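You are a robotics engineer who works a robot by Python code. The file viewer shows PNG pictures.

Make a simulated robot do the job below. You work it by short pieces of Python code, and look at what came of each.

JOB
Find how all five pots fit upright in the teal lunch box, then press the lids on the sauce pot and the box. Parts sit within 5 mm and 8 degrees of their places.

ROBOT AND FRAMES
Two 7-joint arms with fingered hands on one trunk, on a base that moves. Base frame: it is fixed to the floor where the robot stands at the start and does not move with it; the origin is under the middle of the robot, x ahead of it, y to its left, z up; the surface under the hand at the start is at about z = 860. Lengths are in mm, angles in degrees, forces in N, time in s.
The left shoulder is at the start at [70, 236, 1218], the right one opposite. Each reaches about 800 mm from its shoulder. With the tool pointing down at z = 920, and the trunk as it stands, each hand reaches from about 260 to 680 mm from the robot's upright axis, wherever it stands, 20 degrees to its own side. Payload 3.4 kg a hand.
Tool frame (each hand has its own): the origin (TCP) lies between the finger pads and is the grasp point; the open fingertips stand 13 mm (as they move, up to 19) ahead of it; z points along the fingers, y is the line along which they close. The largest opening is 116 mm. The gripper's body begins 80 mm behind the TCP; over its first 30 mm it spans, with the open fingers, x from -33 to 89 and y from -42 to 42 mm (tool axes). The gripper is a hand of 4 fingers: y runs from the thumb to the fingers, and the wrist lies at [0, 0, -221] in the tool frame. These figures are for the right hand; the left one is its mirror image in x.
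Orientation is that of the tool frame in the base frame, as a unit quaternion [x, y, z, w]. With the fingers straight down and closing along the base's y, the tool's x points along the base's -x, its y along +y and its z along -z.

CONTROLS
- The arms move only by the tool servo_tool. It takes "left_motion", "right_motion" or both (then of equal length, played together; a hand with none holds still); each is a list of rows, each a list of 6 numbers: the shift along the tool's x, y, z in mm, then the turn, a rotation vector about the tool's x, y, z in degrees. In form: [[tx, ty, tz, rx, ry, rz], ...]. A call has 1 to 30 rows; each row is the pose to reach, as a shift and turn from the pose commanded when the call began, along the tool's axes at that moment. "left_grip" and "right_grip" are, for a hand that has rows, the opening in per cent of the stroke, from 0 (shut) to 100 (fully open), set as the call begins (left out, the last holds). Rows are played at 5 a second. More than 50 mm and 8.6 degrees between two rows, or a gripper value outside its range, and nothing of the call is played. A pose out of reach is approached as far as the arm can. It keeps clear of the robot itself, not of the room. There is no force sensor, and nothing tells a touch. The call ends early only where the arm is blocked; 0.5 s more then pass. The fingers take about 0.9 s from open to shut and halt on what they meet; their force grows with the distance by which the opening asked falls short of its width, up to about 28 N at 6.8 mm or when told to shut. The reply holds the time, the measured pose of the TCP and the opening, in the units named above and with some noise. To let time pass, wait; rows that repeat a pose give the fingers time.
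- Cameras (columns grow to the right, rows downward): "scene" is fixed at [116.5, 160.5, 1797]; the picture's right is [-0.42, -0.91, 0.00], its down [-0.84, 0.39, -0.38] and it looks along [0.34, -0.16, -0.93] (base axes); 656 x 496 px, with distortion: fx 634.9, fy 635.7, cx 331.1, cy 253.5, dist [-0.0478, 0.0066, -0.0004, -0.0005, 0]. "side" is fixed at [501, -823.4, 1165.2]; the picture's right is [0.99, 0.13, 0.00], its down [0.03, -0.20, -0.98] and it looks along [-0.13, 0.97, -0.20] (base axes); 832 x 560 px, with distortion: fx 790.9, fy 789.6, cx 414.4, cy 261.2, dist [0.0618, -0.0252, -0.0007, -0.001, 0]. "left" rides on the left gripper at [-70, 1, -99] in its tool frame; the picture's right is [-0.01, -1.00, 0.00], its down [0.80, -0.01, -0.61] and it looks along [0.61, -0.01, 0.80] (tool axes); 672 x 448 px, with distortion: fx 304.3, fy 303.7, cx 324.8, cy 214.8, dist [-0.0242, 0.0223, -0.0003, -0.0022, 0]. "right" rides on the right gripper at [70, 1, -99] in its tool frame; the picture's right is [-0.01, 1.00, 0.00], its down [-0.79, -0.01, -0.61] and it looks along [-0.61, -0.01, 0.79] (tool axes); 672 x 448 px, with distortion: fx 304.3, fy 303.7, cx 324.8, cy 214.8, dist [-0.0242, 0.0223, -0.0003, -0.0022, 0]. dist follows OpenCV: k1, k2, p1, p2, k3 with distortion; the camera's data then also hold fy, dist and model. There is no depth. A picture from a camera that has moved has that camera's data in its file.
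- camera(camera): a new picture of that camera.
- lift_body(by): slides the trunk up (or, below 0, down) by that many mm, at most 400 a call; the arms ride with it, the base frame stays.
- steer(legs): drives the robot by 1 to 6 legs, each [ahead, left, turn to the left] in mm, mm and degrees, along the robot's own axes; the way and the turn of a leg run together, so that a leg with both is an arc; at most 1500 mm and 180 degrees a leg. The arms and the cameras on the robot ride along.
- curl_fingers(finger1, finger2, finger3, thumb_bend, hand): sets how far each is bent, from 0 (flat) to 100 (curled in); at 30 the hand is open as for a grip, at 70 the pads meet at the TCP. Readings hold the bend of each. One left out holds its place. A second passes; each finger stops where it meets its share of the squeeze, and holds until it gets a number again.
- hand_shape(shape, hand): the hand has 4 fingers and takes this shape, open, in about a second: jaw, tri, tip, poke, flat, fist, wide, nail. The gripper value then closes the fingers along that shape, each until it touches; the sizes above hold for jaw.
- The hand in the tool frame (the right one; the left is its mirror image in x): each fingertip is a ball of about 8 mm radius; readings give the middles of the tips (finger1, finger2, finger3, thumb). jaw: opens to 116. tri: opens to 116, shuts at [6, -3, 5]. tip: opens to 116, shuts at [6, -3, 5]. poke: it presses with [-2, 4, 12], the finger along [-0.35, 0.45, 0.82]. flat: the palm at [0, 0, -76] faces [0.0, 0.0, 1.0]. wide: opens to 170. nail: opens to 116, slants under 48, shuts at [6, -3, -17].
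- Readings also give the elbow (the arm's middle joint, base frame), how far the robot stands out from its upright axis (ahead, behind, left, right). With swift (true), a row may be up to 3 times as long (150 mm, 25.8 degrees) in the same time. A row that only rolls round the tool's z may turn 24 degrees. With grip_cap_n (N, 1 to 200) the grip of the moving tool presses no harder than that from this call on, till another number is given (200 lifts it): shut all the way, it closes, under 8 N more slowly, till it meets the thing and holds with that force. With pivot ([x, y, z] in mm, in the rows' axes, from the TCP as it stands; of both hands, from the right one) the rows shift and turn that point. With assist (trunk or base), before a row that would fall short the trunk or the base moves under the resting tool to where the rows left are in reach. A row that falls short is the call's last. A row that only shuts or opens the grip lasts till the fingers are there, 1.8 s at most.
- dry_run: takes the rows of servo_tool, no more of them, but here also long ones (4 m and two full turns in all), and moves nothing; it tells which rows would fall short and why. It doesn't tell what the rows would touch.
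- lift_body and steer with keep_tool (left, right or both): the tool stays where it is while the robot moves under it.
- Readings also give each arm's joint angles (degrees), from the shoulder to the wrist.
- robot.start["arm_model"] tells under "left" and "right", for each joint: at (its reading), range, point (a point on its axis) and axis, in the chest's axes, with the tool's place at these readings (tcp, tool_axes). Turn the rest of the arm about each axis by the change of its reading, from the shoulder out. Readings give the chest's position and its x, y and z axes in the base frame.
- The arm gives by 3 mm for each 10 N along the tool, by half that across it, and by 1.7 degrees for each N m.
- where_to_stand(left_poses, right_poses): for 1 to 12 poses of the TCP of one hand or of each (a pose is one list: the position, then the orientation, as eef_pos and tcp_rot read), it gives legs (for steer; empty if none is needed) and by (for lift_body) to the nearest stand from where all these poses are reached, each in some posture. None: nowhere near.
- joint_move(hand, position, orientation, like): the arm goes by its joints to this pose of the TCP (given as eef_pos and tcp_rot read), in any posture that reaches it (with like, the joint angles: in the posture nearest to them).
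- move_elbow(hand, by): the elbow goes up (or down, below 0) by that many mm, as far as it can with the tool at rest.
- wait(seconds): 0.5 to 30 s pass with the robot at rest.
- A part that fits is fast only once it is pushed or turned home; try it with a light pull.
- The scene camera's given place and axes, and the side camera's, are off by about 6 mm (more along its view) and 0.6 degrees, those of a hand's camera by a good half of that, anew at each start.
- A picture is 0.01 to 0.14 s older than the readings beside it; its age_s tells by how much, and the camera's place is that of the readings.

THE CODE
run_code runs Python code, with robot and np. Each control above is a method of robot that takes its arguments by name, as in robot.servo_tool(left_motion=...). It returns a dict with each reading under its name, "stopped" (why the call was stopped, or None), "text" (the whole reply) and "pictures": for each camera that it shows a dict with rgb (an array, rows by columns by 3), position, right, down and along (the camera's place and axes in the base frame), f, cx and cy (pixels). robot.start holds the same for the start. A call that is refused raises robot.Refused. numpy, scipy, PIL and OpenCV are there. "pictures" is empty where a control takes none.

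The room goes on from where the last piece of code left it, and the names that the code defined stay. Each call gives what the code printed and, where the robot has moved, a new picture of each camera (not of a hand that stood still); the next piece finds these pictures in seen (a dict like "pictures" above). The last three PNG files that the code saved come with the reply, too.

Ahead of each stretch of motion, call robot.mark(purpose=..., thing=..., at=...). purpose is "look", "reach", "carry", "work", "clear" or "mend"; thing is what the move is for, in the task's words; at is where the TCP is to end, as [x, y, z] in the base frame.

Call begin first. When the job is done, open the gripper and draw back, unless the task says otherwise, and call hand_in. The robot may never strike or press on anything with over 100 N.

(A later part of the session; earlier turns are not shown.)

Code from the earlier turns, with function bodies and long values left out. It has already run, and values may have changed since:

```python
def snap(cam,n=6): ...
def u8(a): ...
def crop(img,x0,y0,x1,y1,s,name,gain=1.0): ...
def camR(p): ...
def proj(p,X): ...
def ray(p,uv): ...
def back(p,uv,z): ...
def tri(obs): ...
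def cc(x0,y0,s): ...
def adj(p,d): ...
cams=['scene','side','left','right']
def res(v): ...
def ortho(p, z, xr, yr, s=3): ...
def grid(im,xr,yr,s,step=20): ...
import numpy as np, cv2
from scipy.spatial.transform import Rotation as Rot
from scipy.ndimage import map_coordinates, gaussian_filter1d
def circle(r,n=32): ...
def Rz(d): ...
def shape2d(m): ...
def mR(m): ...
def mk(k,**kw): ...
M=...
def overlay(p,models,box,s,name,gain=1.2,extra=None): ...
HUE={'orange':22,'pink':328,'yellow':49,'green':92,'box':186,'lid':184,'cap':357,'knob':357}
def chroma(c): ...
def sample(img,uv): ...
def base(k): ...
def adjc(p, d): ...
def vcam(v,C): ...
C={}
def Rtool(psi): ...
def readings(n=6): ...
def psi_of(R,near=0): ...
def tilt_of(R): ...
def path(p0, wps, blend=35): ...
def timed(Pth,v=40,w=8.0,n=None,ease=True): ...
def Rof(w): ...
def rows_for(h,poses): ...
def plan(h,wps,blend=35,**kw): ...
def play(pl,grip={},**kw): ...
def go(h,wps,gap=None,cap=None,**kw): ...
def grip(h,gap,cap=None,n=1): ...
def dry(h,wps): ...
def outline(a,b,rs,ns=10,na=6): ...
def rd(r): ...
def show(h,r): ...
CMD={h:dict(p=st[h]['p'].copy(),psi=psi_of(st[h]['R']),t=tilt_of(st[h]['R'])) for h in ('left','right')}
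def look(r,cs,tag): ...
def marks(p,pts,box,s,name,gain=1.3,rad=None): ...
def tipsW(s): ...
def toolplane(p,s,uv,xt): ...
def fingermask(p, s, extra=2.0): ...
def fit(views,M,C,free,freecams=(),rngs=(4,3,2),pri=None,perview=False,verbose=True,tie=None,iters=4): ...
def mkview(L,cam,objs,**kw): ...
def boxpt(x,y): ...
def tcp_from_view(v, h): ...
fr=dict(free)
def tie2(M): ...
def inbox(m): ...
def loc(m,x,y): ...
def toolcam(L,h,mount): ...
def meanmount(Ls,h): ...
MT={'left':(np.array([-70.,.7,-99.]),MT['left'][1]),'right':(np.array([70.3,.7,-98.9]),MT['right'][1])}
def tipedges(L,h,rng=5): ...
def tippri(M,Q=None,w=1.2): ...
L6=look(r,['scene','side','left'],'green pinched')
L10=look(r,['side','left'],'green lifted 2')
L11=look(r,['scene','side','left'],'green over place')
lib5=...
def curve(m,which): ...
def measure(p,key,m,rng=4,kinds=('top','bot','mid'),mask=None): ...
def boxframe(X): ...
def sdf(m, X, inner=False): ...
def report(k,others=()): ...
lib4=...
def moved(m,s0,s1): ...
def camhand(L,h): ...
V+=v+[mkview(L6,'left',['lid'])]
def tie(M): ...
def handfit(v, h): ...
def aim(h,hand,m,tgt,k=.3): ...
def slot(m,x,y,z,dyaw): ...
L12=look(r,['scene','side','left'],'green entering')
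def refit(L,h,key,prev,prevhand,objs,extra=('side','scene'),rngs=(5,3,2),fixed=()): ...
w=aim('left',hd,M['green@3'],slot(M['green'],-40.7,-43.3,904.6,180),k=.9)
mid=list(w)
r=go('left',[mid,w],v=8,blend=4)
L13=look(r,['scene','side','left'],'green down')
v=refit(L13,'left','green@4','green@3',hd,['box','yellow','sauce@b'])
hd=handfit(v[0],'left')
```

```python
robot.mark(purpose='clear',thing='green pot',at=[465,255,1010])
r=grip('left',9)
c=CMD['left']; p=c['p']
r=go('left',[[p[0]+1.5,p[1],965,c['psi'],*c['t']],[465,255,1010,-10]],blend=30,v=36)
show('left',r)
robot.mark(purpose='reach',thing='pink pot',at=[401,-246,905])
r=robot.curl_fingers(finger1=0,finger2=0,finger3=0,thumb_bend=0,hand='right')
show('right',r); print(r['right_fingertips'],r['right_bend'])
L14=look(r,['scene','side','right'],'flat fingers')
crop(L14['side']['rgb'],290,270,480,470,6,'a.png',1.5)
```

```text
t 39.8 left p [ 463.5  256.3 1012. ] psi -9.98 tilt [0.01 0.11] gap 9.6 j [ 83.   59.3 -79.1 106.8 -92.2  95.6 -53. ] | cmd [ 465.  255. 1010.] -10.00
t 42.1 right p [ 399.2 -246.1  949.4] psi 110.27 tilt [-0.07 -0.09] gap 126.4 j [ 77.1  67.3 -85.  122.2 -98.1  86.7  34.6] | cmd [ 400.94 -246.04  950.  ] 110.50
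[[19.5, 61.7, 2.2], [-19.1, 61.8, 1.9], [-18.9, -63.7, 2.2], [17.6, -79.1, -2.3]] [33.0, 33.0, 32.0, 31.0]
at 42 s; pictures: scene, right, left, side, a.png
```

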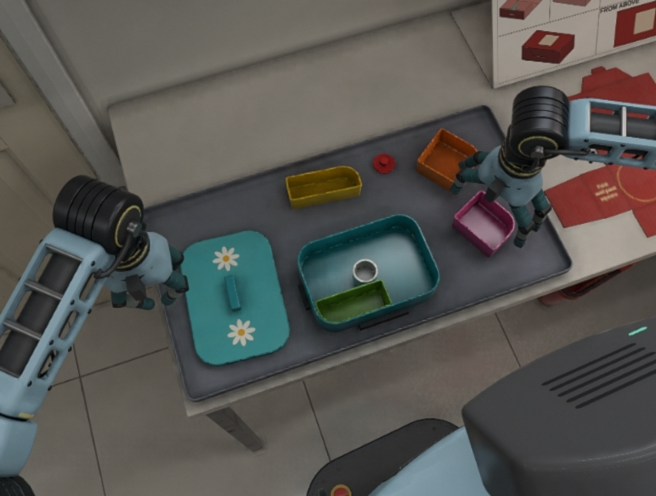

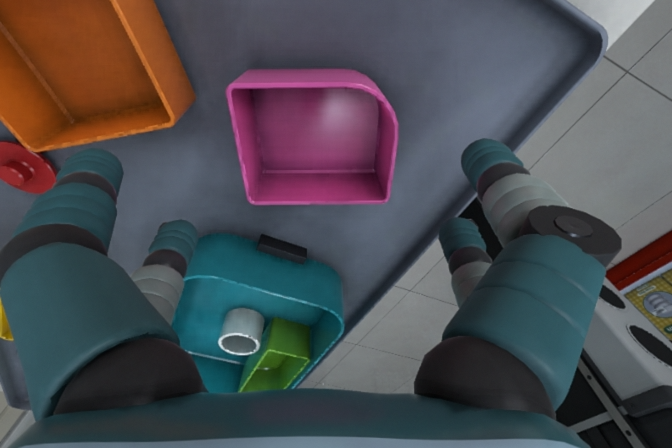

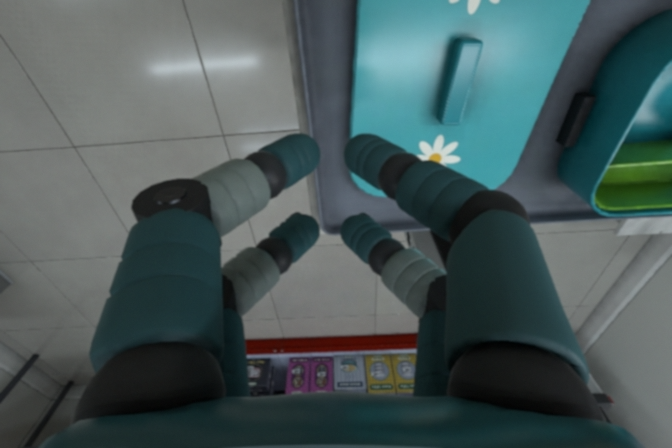

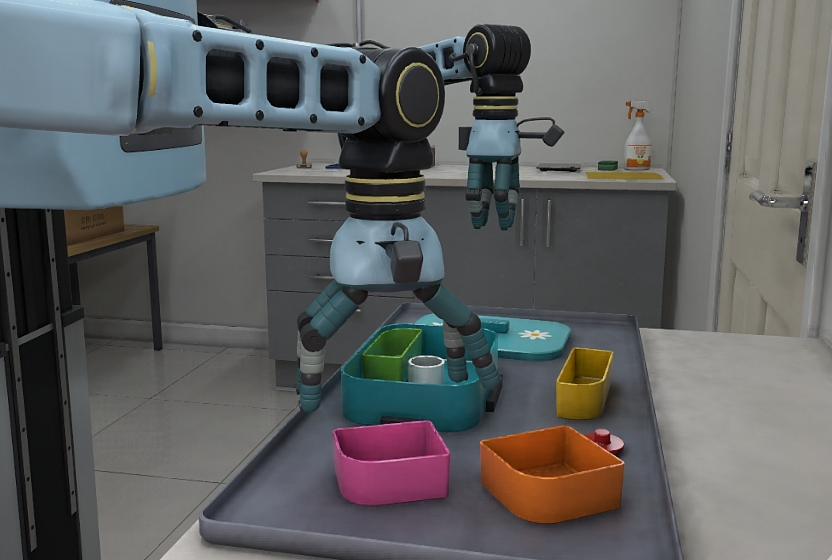

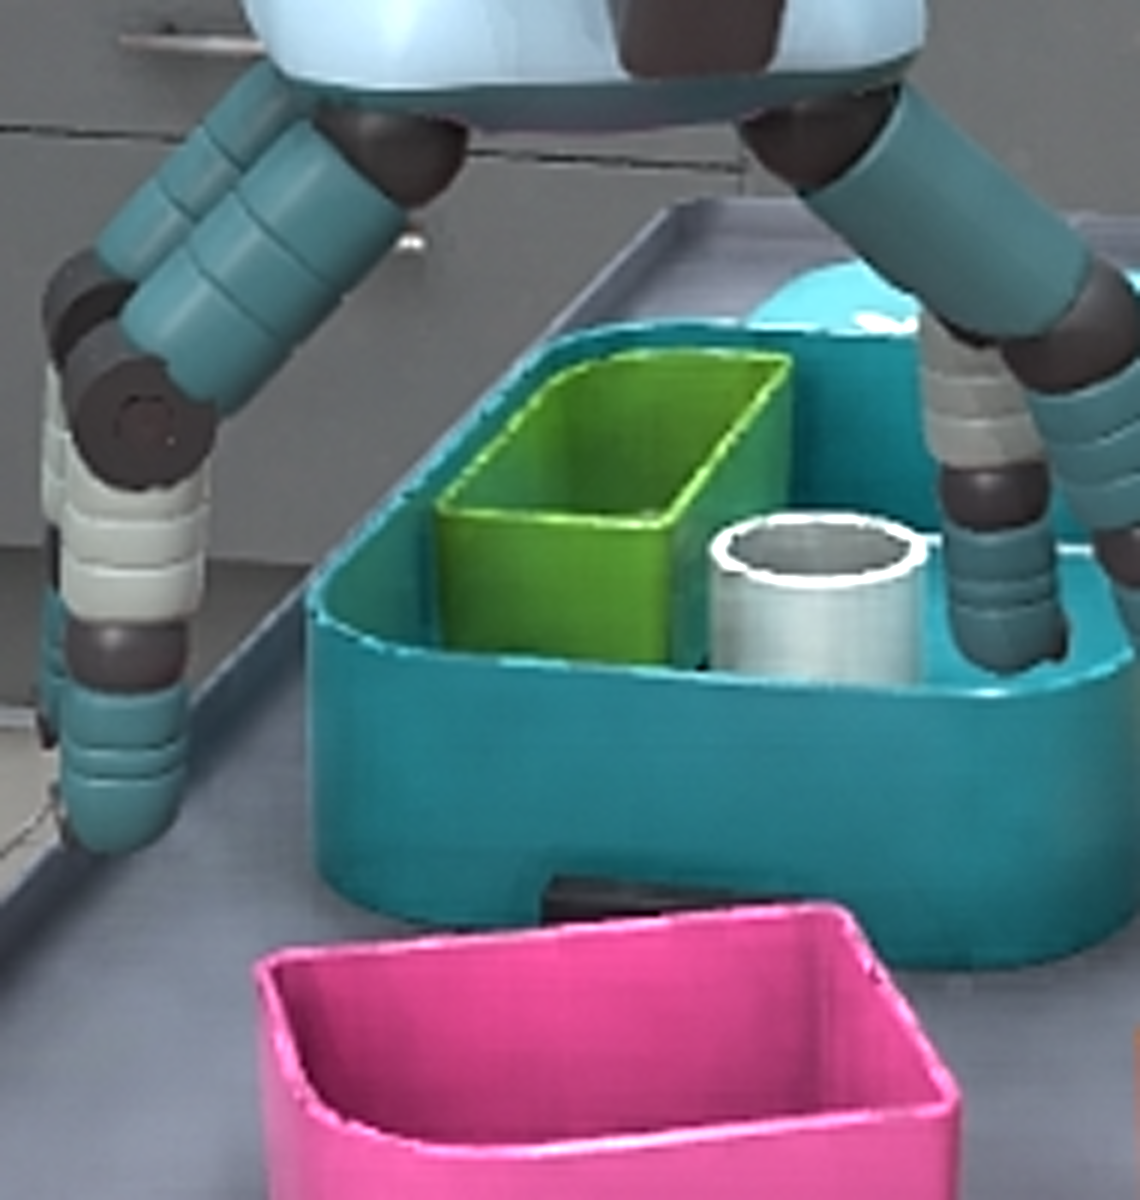

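```python
pk=loc(M['pink'],-.6,-2.2); print(pk)
r=go('right',[[pk[0]+1,pk[1]-.2,921,110.7]],gap=22,cap=200,n=5)
show('right',r); print(r['right_fingertips'])
L15=look(r,['scene','side','right'],'over pink')
M['green@b']=slot(M['green'],-40.5,-43.9,905.1,180)
V=V[:13]+V[13:]+[mkview(L14,'side',['green@b','sauce@b']),mkview(L14,'scene',['green@b','sauce@b','box']),mkview(L14,'right',['green@b','sauce@b','box','pink','orange','cap']),mkview(L15,'right',['green@b','sauce@b','box','pink','orange'])]
fr['green@b']=['x','y','z','yaw']
G,_=fit(V,M,C,fr,cams,tie=tie2,perview=True,rngs=(4,2),pri=tippri)
report('green@b',['sauce@b']); print(inbox(M['sauce@b']))
hd=handfit(V[-1],'right'); print(hd['p'],psi_of(hd['R']),tilt_of(hd['R']))
def inobj(m,X): return (np.atleast_2d(X)-[m['x'],m['y'],m['z']])@mR(m)
print(inobj(M['pink'],L15['r']['right']['tips']@hd['R'].T+hd['p']))
overlay(vcam(V[-1],C),[M[k] for k in V[-1]['objs']],(150,30,520,400),3.5,'a.png',1.3,extra=np.array(V[-1]['pts']))
```

```text
[ 401.57 -244.55]
t 43.8 right p [ 400.7 -243.7  920.9] psi 110.94 tilt [-0.03  0.16] gap 24.0 j [  74.1   65.8  -86.8  120.5 -101.6   83.5   34.4] | cmd [ 402.57 -244.75  921.  ] 110.70
[[18.9, 17.0, 4.0], [-18.4, 17.0, 3.5], [-19.8, -17.9, 3.9], [18.2, -19.6, 4.0]]
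orange x=527.10(0.39) y=-248.61(0.47) yaw=-149.11(0.14) a=83.69(0.23) b=78.58(0.28) z=901.23(0.70) h=35.41(0.16) tp=1.74(0.13) R=27.80(0.29) w=2.26(0.10) r=5.49(0.18)
pink x=401.81(0.39) y=-246.76(0.46) yaw=-159.34(0.14) a=83.45(0.22) b=68.71(0.23)
yellow x=570.68(0.34) y=-37.64(0.38) yaw=-101.59(0.13) a=118.96(0.30) b=43.60(0.19)
green x=615.81(0.49) y=125.00(0.51) yaw=-86.86(0.18) a=108.99(0.34) b=43.48(0.20)
box x=403.94(0.32) y=-37.94(0.36) yaw=-94.82(0.11) a=197.83(0.39) b=137.28(0.31) z=910.26(0.70) h=44.07(0.40) tp=-0.01(0.21) R=32.36(0.34) w=1.89(0.19)
lid x=460.04(0.50) y=164.59(0.49) yaw=-10.13(0.16) a=203.22(0.51) b=144.42(0.38) z=874.94(0.74) R=36.02(0.72)
sauce x=512.92(0.32) y=-133.19(0.38) z=893.49(0.72) a=38.00(0.17) h=27.01(0.34) w=2.76(0.13)
cap x=576.01(0.40) y=-152.92(0.44) z=870.58(0.75) a=37.39(0.24)
_b scene=0.13(0.08) side=0.05(0.11) left=0.32(0.13) right=0.22(0.11)
sauce@h x=403.30(0.47) y=-32.96(0.72) z=913.44(0.81)
sauce@b x=405.17(0.33) y=-34.14(0.41) z=897.41(0.72)
_t r=7.97(0.23)
green@2 x=360.86(0.41) y=1.86(0.44) z=954.81(0.77) yaw=85.82(0.27) tx=-0.08(0.33) ty=-3.17(0.42)
green@b x=363.48(0.41) y=6.19(0.49) z=905.12(0.72) yaw=85.52(0.34)
scene [  4.57  -2.31 -10.84   0.15  -0.03  -0.33]
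side [ 0.43  0.76 -4.    0.28 -0.21 -0.06]
left [-1.05 -0.44  0.96  0.06 -0.44 -0.15]
right [ 2.58 -0.26 -0.53 -0.2   0.25 -0.15]
 view 0 scene 683 med 0.14 
 view 1 side 598 med 0.15 
 view 2 left 378 med 0.15 [ 0.2  -0.12  0.31  0.01  0.02 -0.  ]
 view 3 right 417 med 0.11 [ 0.84 -0.42 -0.25  0.02  0.07  0.03]
 view 4 right 304 med 0.14 [ 0.61 -0.01 -0.14 -0.06 -0.02 -0.02]
 view 5 right 178 med 0.21 [0.47 0.35 1.05 0.02 0.07 0.04]
 view 6 right 118 med 0.11 [-0.26  0.45 -0.53 -0.01 -0.01 -0.02]
 view 7 side 14 med 0.17 
 view 8 right 116 med 0.13 [ 0.36 -0.25  0.41  0.07  0.06 -0.05]
 view 9 right 265 med 0.13 [ 0.53 -0.53  0.05 -0.01  0.03 -0.  ]
 view 10 left 119 med 0.32 [-0.65  0.12 -0.39 -0.04 -0.06 -0.11]
 view 11 scene 140 med 0.16 
 view 12 side 14 med 0.16 
 view 13 left 235 med 0.21 [ 0.94  0.77  0.09 -0.    0.03  0.1 ]
 view 14 side 54 med 0.23 
 view 15 scene 31 med 0.16 
 view 16 left 19 med 0.21 [-0.35 -0.15 -0.03  0.01 -0.05 -0.02]
 view 17 side 62 med 0.18 
 view 18 scene 172 med 0.15 
 view 19 right 302 med 0.12 [-0.49 -0.06  0.19  0.02 -0.06  0.01]
 view 20 right 196 med 0.14 [ 0.63  0.06 -0.37 -0.05  0.03 -0.  ]
green@b in box [-40.58 -44.03  -5.14   0.34] up vec in box (deg) [0. 0.]
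   top x[-95.2 14.0] y[-65.9 -22.0] z[905.1 905.1] walls +-97.0 +-66.7 gap box 0.7 sauce@b 3.9
   bot x[-93.4 12.3] y[-64.2 -23.8] z[869.7 869.7] walls +-97.0 +-66.7 gap box 2.4 sauce@b 5.6
[ -3.89   0.9  -12.84   4.82]
[ 401.76 -243.53  920.68] 110.8234587874614 [-0.06  0.05]
[[ 15.86  15.91  15.48]
 [ 15.96 -21.39  15.95]
 [-18.93 -22.89  15.51]
 [-20.74  15.11  15.44]]
at 44 s; pictures: scene, right, side, a.png
```

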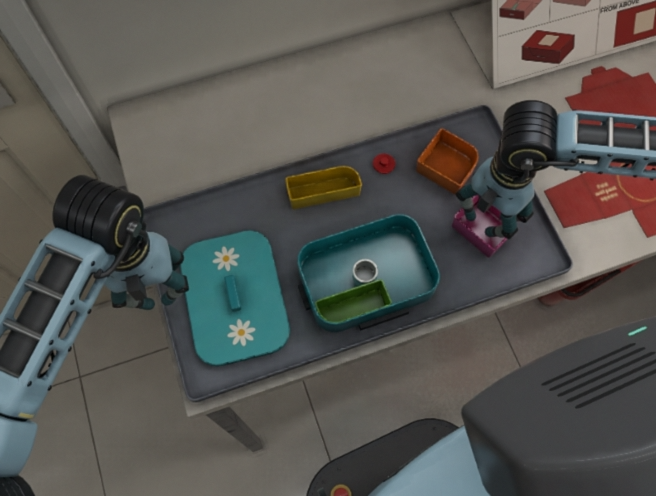

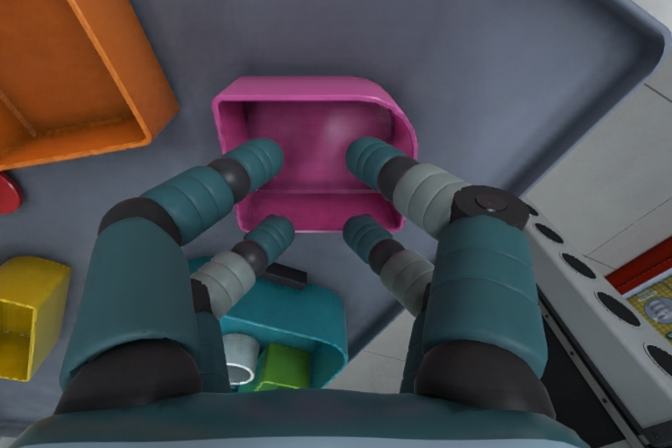

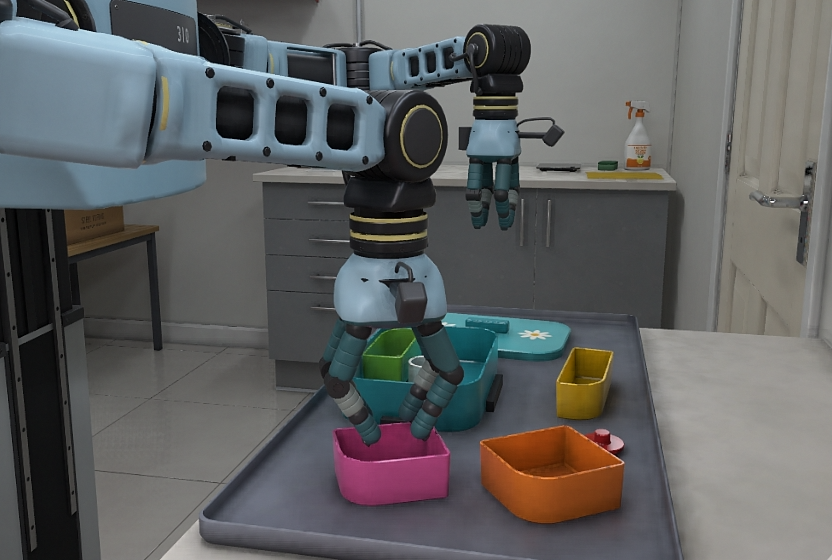

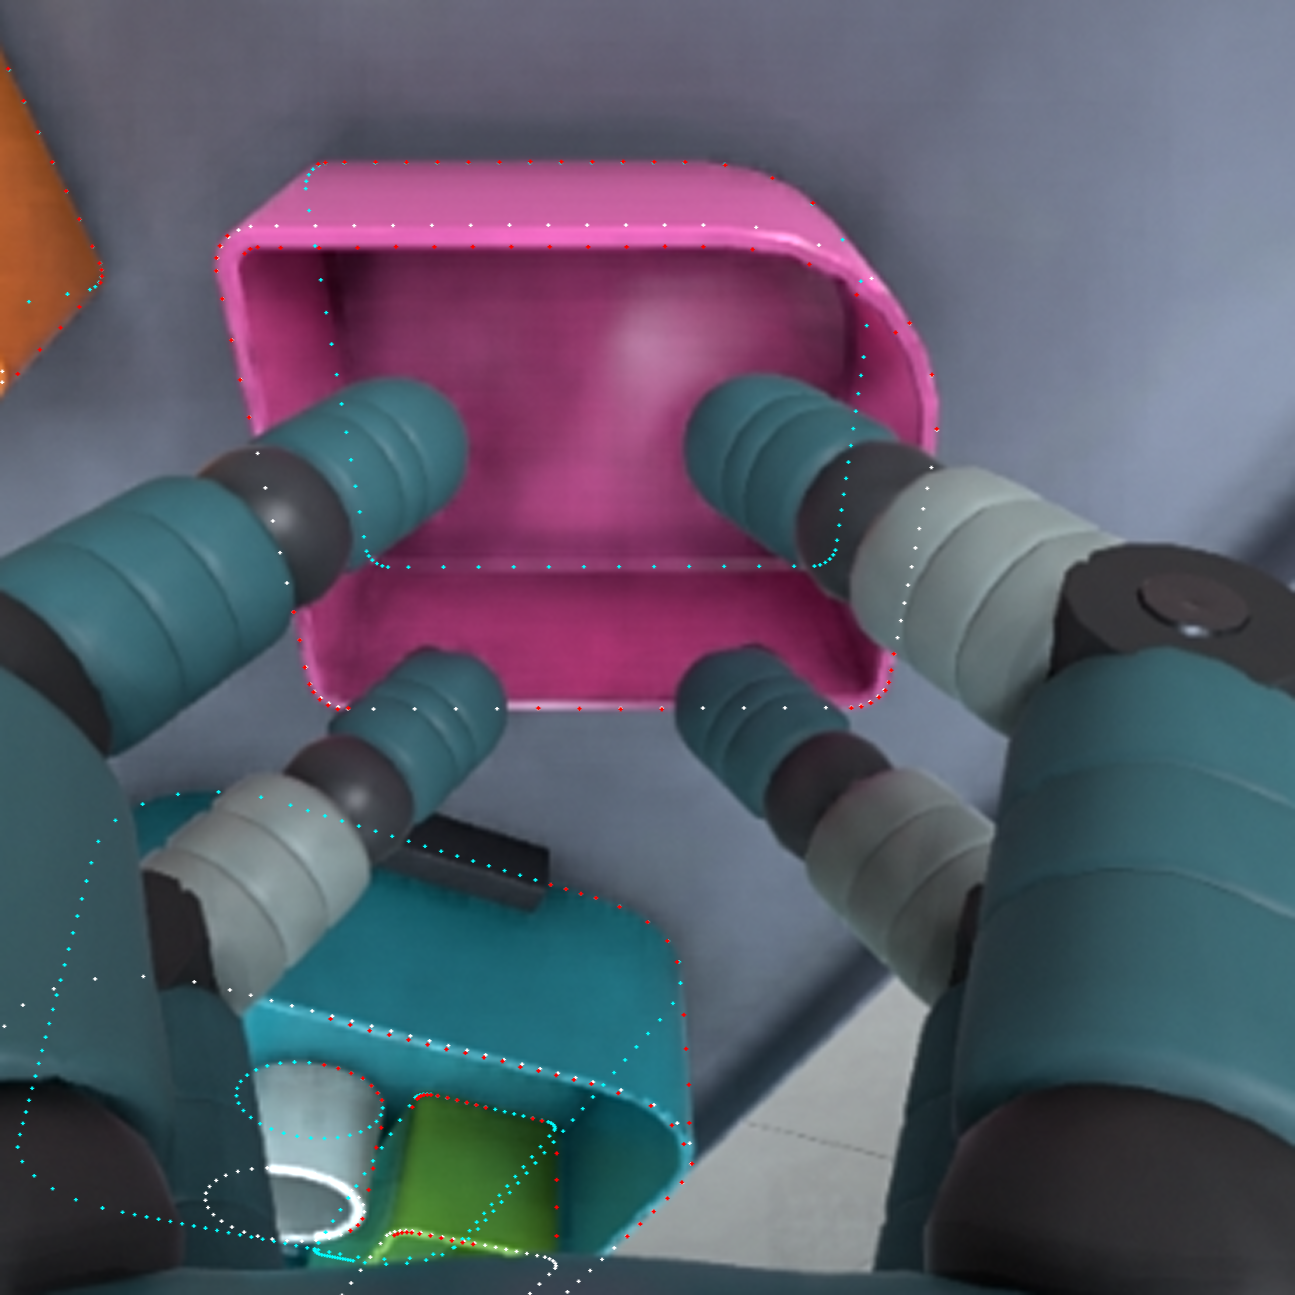

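```python
c=CMD['right']['p'].copy(); d=Rz(M['pink']['yaw'])@[1.2,.6,0]
r=go('right',[[c[0]+d[0],c[1]+d[1],896,110.6]],v=9)
show('right',r); print(r['right_fingertips'])
r=grip('right',44,n=3)
show('right',r); print(r['right_fingertips'])
L16=look(r,['scene','side','right'],'pink spread')
M['pink@0']=dict(M['pink'],tx=0.,ty=0.)
v=[mkview(L16,'right',['pink@0','box','orange']),mkview(L16,'side',['pink@0'])]
G,_=fit(v,M,C,{'pink@0':['x','y','z','yaw','tx','ty']},perview=True,rngs=(7,4,2))
hd=handfit(v[0],'right'); print(inobj(M['pink@0'],L16['r']['right']['tips']@hd['R'].T+hd['p']))
overlay(vcam(v[0],C),[M['pink@0']],(150,50,500,330),4,'a.png',1.3,extra=np.array(v[0]['pts']))
overlay(vcam(v[1],C),[M['pink@0']],(310,370,480,520),8,'b.png',1.3,extra=np.array(v[1]['pts']))
```

```text
t 45.2 right p [ 401.  -243.9  895.3] psi 110.94 tilt [-0.03  0.16] gap 22.7 j [  74.3   65.2  -91.3  119.2 -103.6   79.8   34.5] | cmd [ 401.66 -245.73  896.  ] 110.60
[[19.9, 18.9, 5.1], [-18.9, 19.2, 4.9], [-19.2, -18.9, 4.1], [18.1, -18.8, 4.3]]
t 48.9 right p [ 400.2 -243.2  902.5] psi 110.78 tilt [-0.29 -0.22] gap 41.9 j [  74.6   65.2  -91.   119.3 -103.4   80.2   34.7] | cmd [ 401.66 -245.73  896.  ] 110.60
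[[19.0, 26.6, 5.0], [-19.0, 29.2, 4.1], [-18.9, -30.0, 4.6], [18.7, -28.4, 4.1]]
pink@0 x=401.74(0.14) y=-248.81(0.21) z=901.12(0.19) yaw=-160.01(0.21) tx=-0.10(0.23) ty=0.02(0.33)
 view 0 right 139 med 0.16 [-0.51  0.45 -0.36 -0.01 -0.05  0.  ]
 view 1 side 73 med 0.23 
[[ 25.23  13.86  -5.52]
 [ 28.32 -24.11  -4.75]
 [-30.87 -24.76  -4.98]
 [-29.75  12.85  -4.37]]
at 49 s; pictures: scene, right, side, a.png, b.png
```

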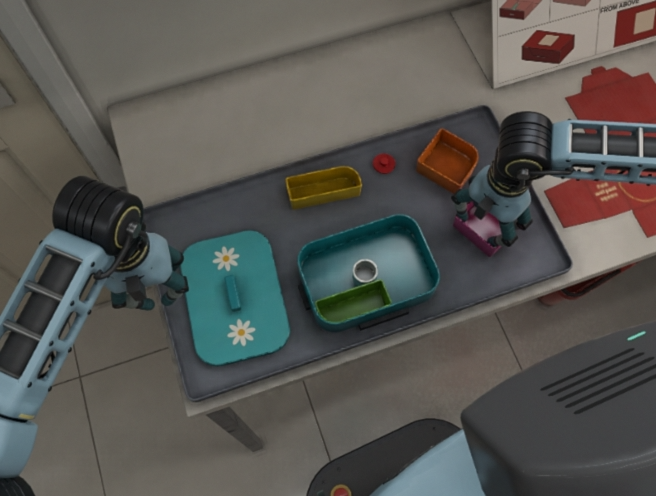

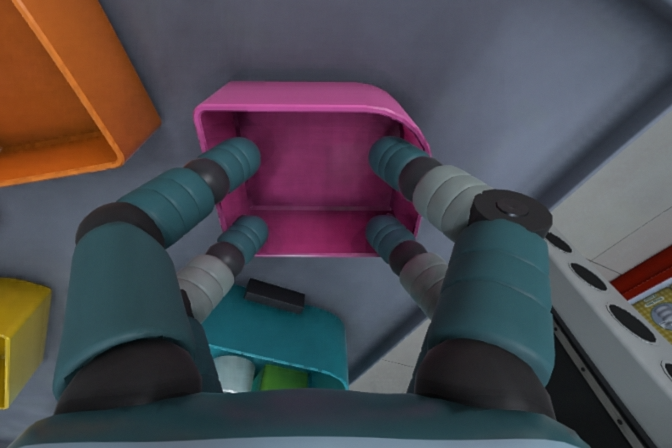

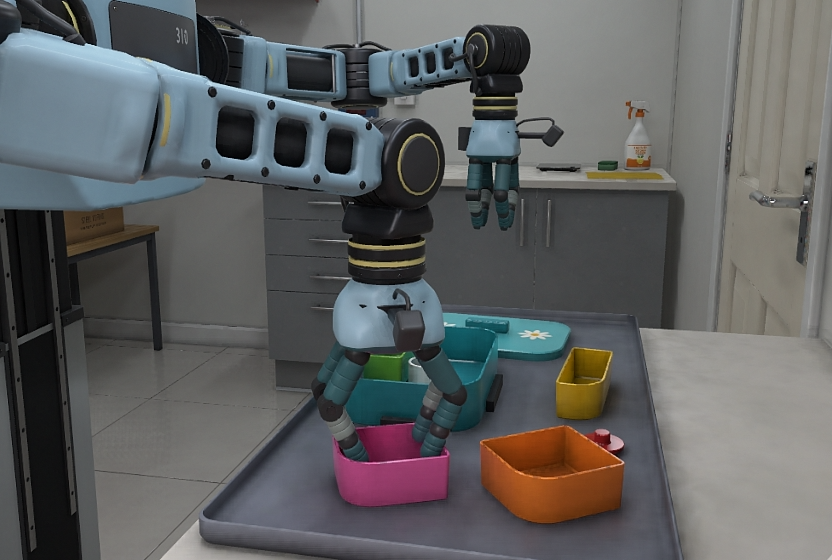

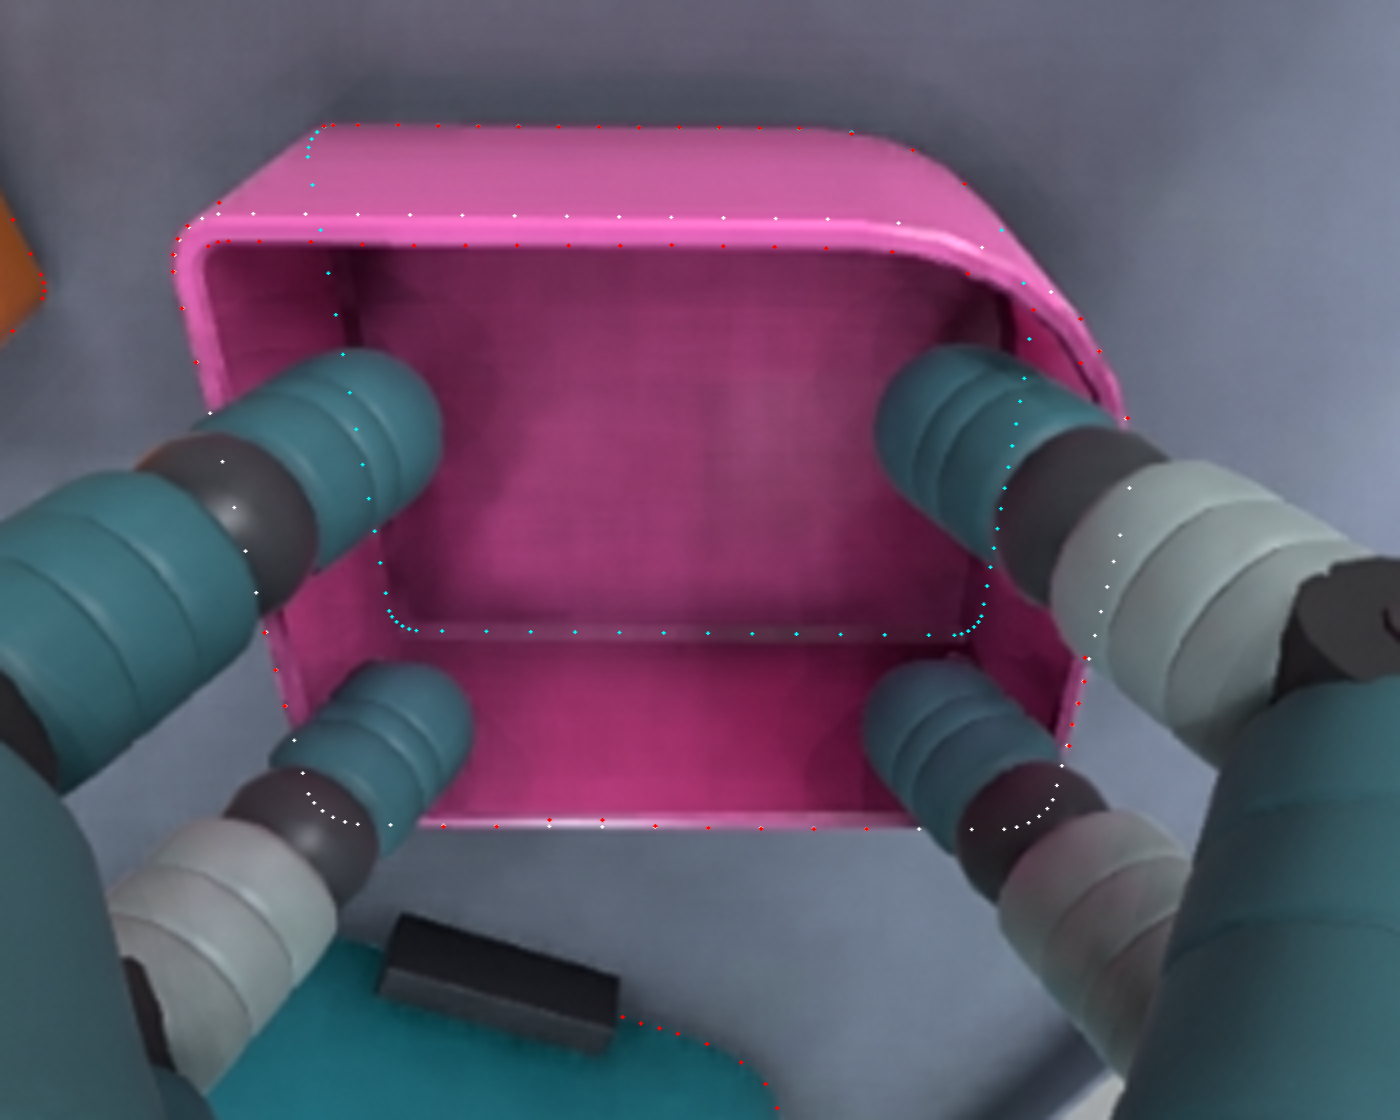

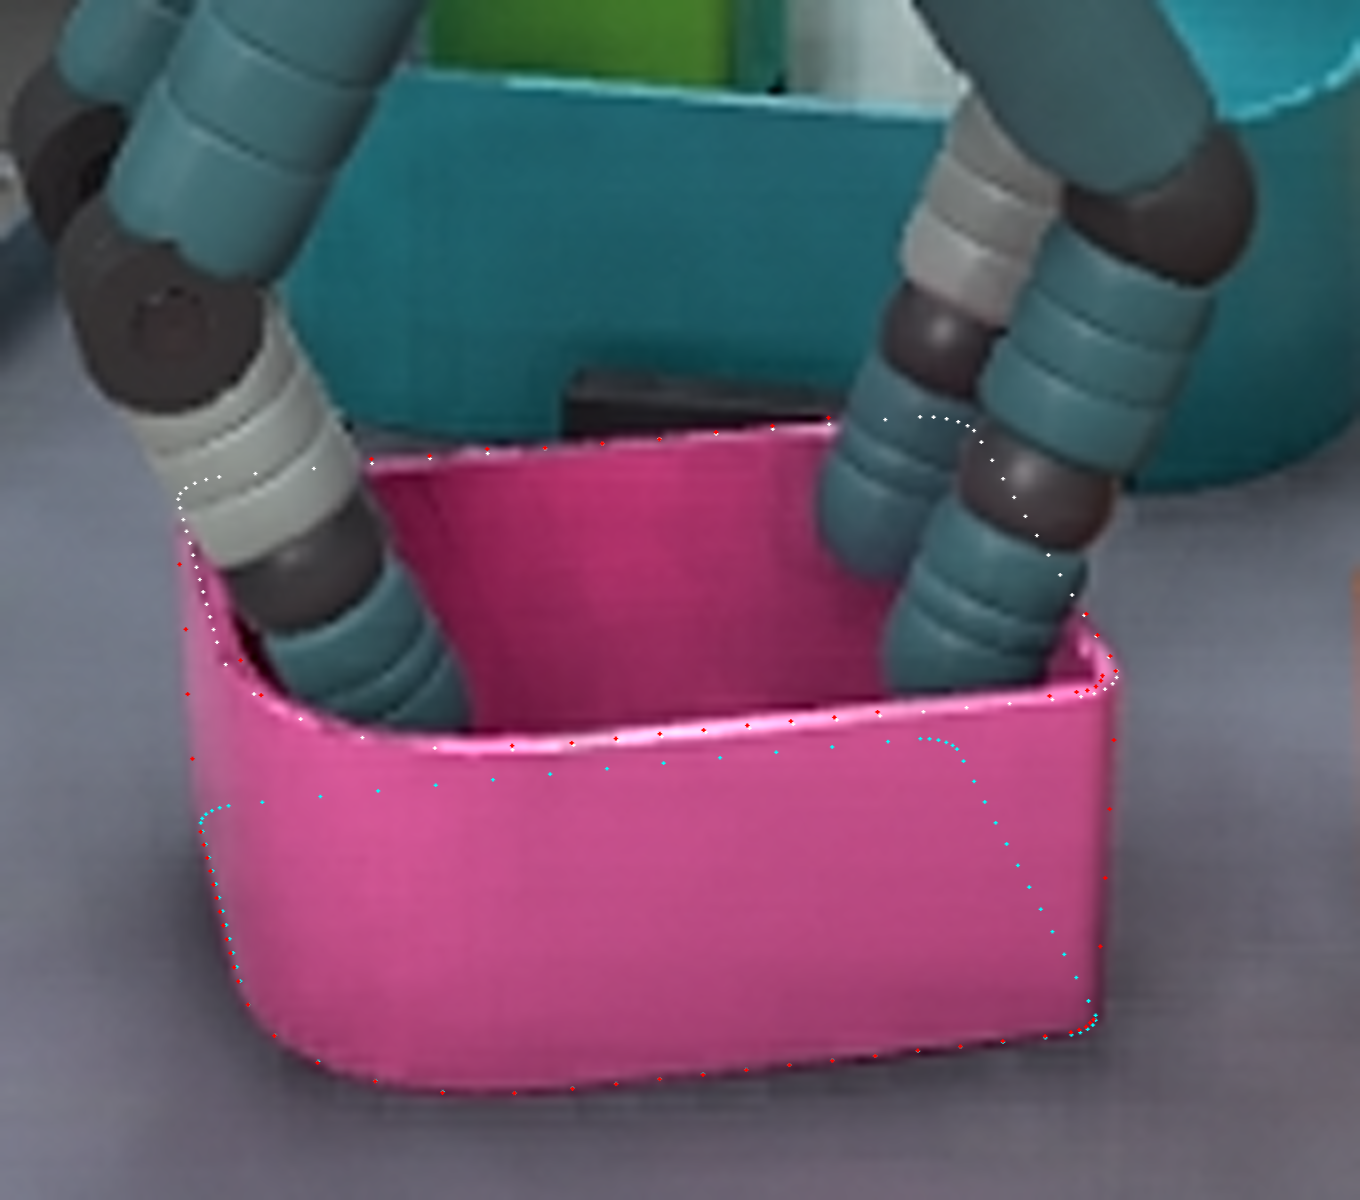

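```python
print(r['text'])
robot.mark(purpose='mend',thing='pink pot',at=[401.7,-246.5,930])
c=CMD['right']['p'].copy()
r=go('right',[[c[0],c[1],903,110.6],[c[0],c[1]-.5,930,110.6]],gap=28,n=5,blend=2)
show('right',r)
r=robot.hand_shape(shape='flat',hand='right')
show('right',r); print(r['right_fingertips'],r['right_bend'],r['right_shape'])
L17=look(r,['scene','side','right'],'flat shape')
crop(L17['side']['rgb'],290,290,490,510,6,'a.png',1.5)
```

```text
t: 48.9
left_eef_pos: [462.6, 255.8, 1010.7]
left_tcp_rot: [0.087, 0.996, 0.0, 0.0]
left_finger_gap: 9.6
left_shape: jaw
left_bend: [67.0, 67.0, 67.0, 67.0]
left_fingertips: [[-19.4, 11.7, 3.7], [19.0, 13.2, 5.3], [18.7, -11.6, 3.7], [-19.0, -12.4, 4.2]]
left_joint angles: [83.0, 59.0, -79.1, 106.5, -92.1, 95.7, -53.0]
left_elbow: [230.8, 454.3, 1203.1]
right_eef_pos: [400.2, -243.2, 902.5]
right_tcp_rot: [0.823, -0.568, 0.003, 0.001]
right_finger_gap: 41.9
right_shape: jaw
right_bend: [57.0, 56.0, 55.0, 55.0]
right_fingertips: [[19.0, 26.6, 5.0], [-19.0, 29.2, 4.1], [-18.9, -30.0, 4.6], [18.7, -28.4, 4.1]]
right_joint angles: [74.6, 65.2, -91.0, 119.3, -103.4, 80.2, 34.7]
right_elbow: [206.8, -473.7, 1178.0]
right joints allow a turn about the tool's z of: [140.0, -200.0]
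trunk travel left (down, up): [-725.0, 215.0]
robot x, y, heading: [2.7, -2.4, 0.4]
stands out: [559.0, 263.0, 526.0, 536.0]
chest position: [0.8, 0.1, 1218.5]
chest axes: [[1.0, 0.0, -0.0011], [0.0, 1.0, -0.0009], [0.0011, 0.0009, 1.0]]
t 50.9 right p [ 397.9 -245.9  930.9] psi 110.87 tilt [0. 0.] gap 27.8 j [ 77.1  66.7 -88.3 121.6 -99.8  84.   34.5] | cmd [ 401.66 -246.23  930.  ] 110.60
t 51.8 right p [ 398.  -246.1  930.8] psi 110.87 tilt [-0.09  0.07] gap 0.2 j [ 77.1  66.7 -88.3 121.5 -99.8  84.   34.5] | cmd [ 401.66 -246.23  930.  ] 110.60
[[18.4, 28.8, 15.4], [-18.5, 11.8, 12.5], [-19.0, -11.4, 13.8], [18.5, 19.0, 3.2]] [52.0, 64.0, 64.0, 0.0] flat
at 52 s; pictures: scene, right, side, a.png
```

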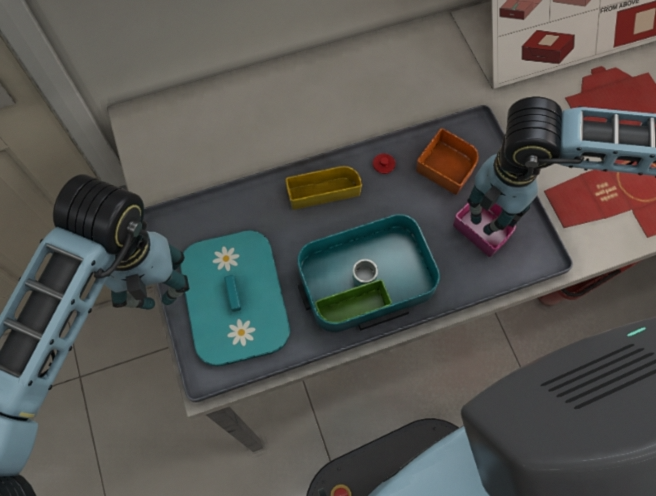

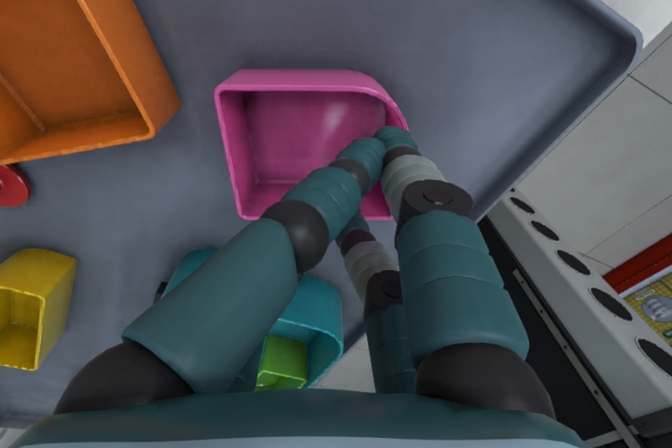

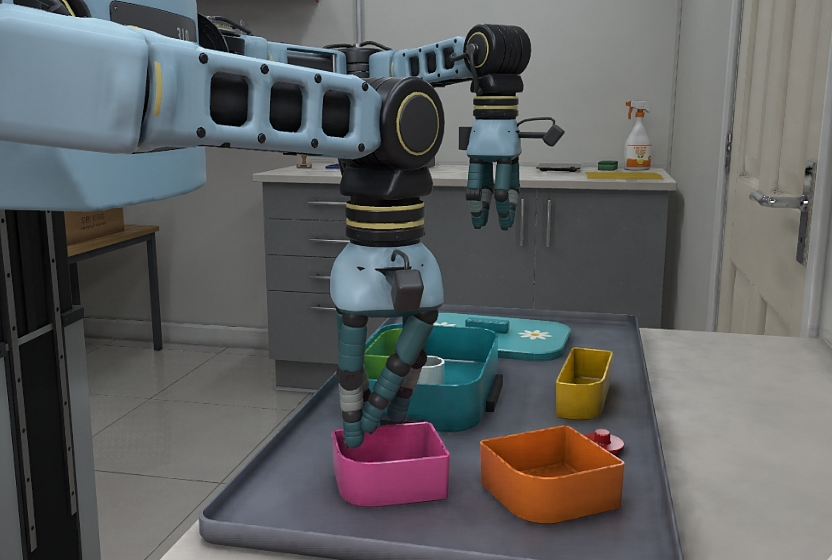

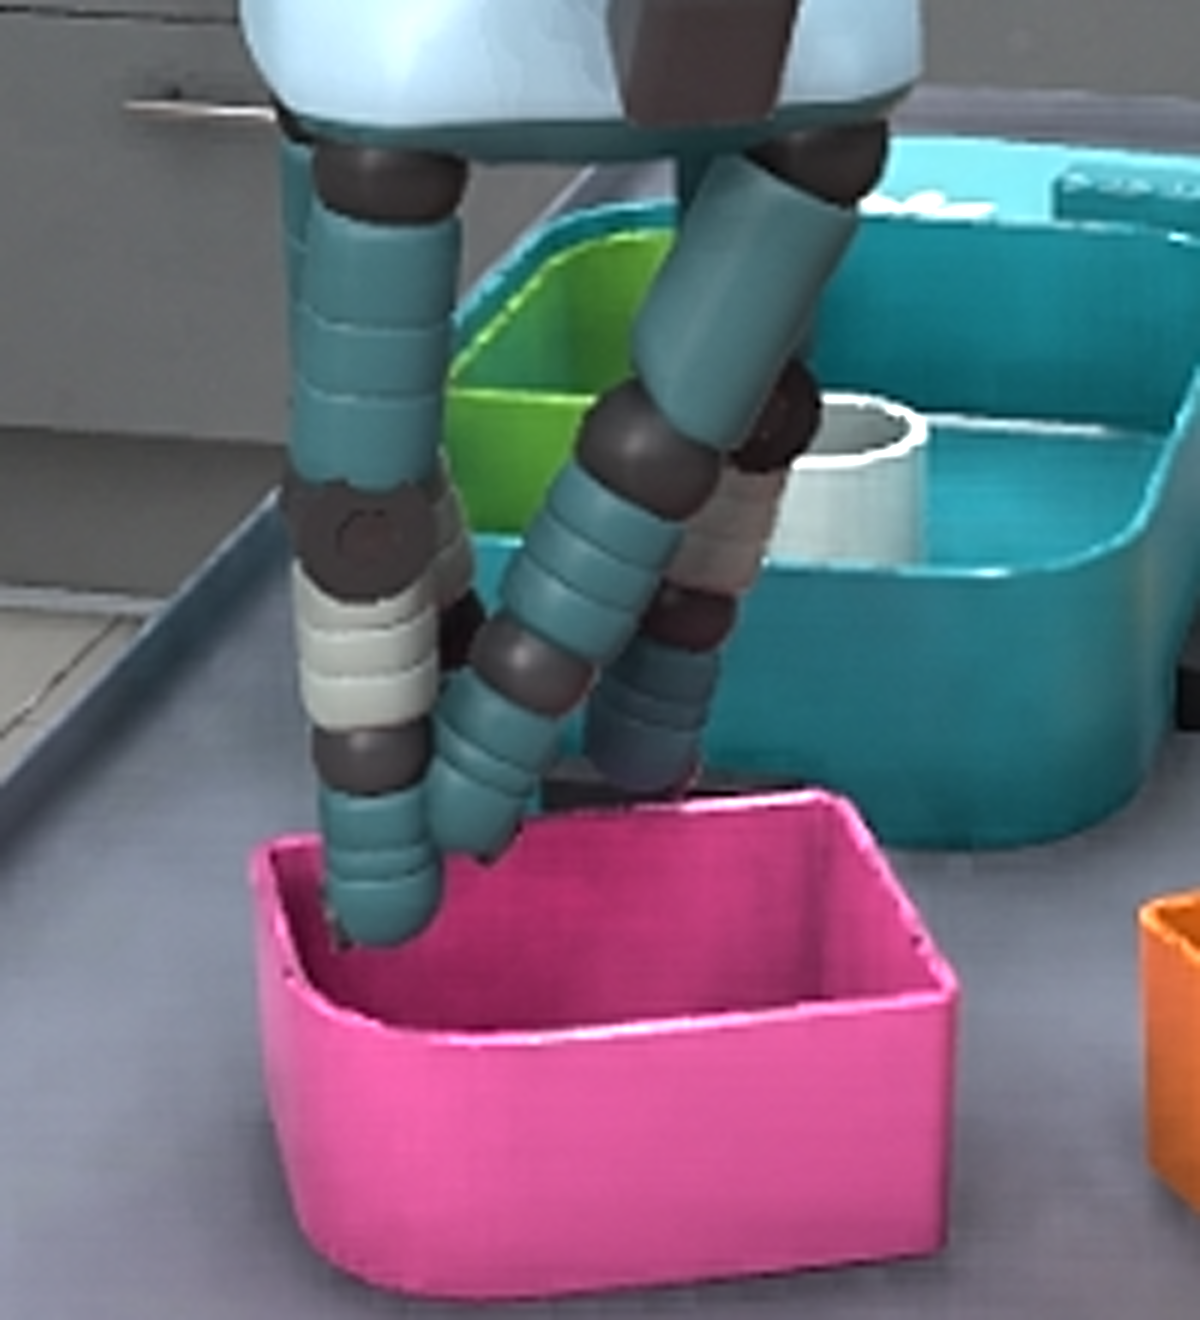

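```python
r=robot.hand_shape(shape='jaw',hand='right')
M['pink@0'].update(tx=0.,ty=0.,z=M['pink']['z'])
pk=loc(M['pink@0'],11,-33); print(pk)
robot.mark(purpose='reach',thing='pink pot',at=[*pk,900.5])
r=go('right',[[pk[0]+2,pk[1],930,26],[pk[0]+2,pk[1],921,20.2]],gap=12,blend=6)
show('right',r); print(r['right_fingertips'],r['chest position'])
L18=look(r,['scene','side','right'],'over pink wall')
v=[mkview(L18,'right',['pink@0','box','orange','yellow','sauce@b','cap']),mkview(L18,'side',['pink@0']),mkview(L18,'scene',['pink@0'])]
G,_=fit(v,M,C,{'pink@0':['x','y','yaw']},perview=True,rngs=(6,4,2))
hd=handfit(v[0],'right'); print(hd['p'],psi_of(hd['R']),tilt_of(hd['R'])); print(inobj(M['pink@0'],L18['r']['right']['tips']@hd['R'].T+hd['p']))
overlay(vcam(v[0],C),[M[k] for k in v[0]['objs']],(60,0,620,400),2.7,'a.png',1.3,extra=np.array(v[0]['pts']))
```

```text
[ 380.12 -221.56]
t 55.8 right p [ 381.1 -221.6  922.2] psi 20.39 tilt [ 0.13 -0.09] gap 11.5 j [  71.8   64.8  -85.2  125.3 -103.3   84.8  130.5] | cmd [ 382.12 -221.56  921.  ] 20.20
[[20.1, 14.0, 3.6], [-19.0, 13.0, 3.8], [-19.3, -14.2, 4.1], [18.9, -14.4, 5.1]] [3.6, -0.4, 1219.8]
pink@0 x=401.59(0.13) y=-249.11(0.16) yaw=-159.82(0.18)
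 view 0 right 236 med 0.29 [ 0.34 -0.32  0.36  0.01  0.05 -0.07]
 view 1 side 101 med 0.14 
 view 2 scene 55 med 0.39 
[ 381.24 -222.31  921.71] 20.3696858804297 [ 0.09 -0.13]
[[ 29.99 -46.11  16.83]
 [ -9.11 -45.24  16.74]
 [ -9.5  -18.04  16.42]
 [ 28.7  -17.72  15.31]]
at 56 s; pictures: scene, right, side, a.png
```

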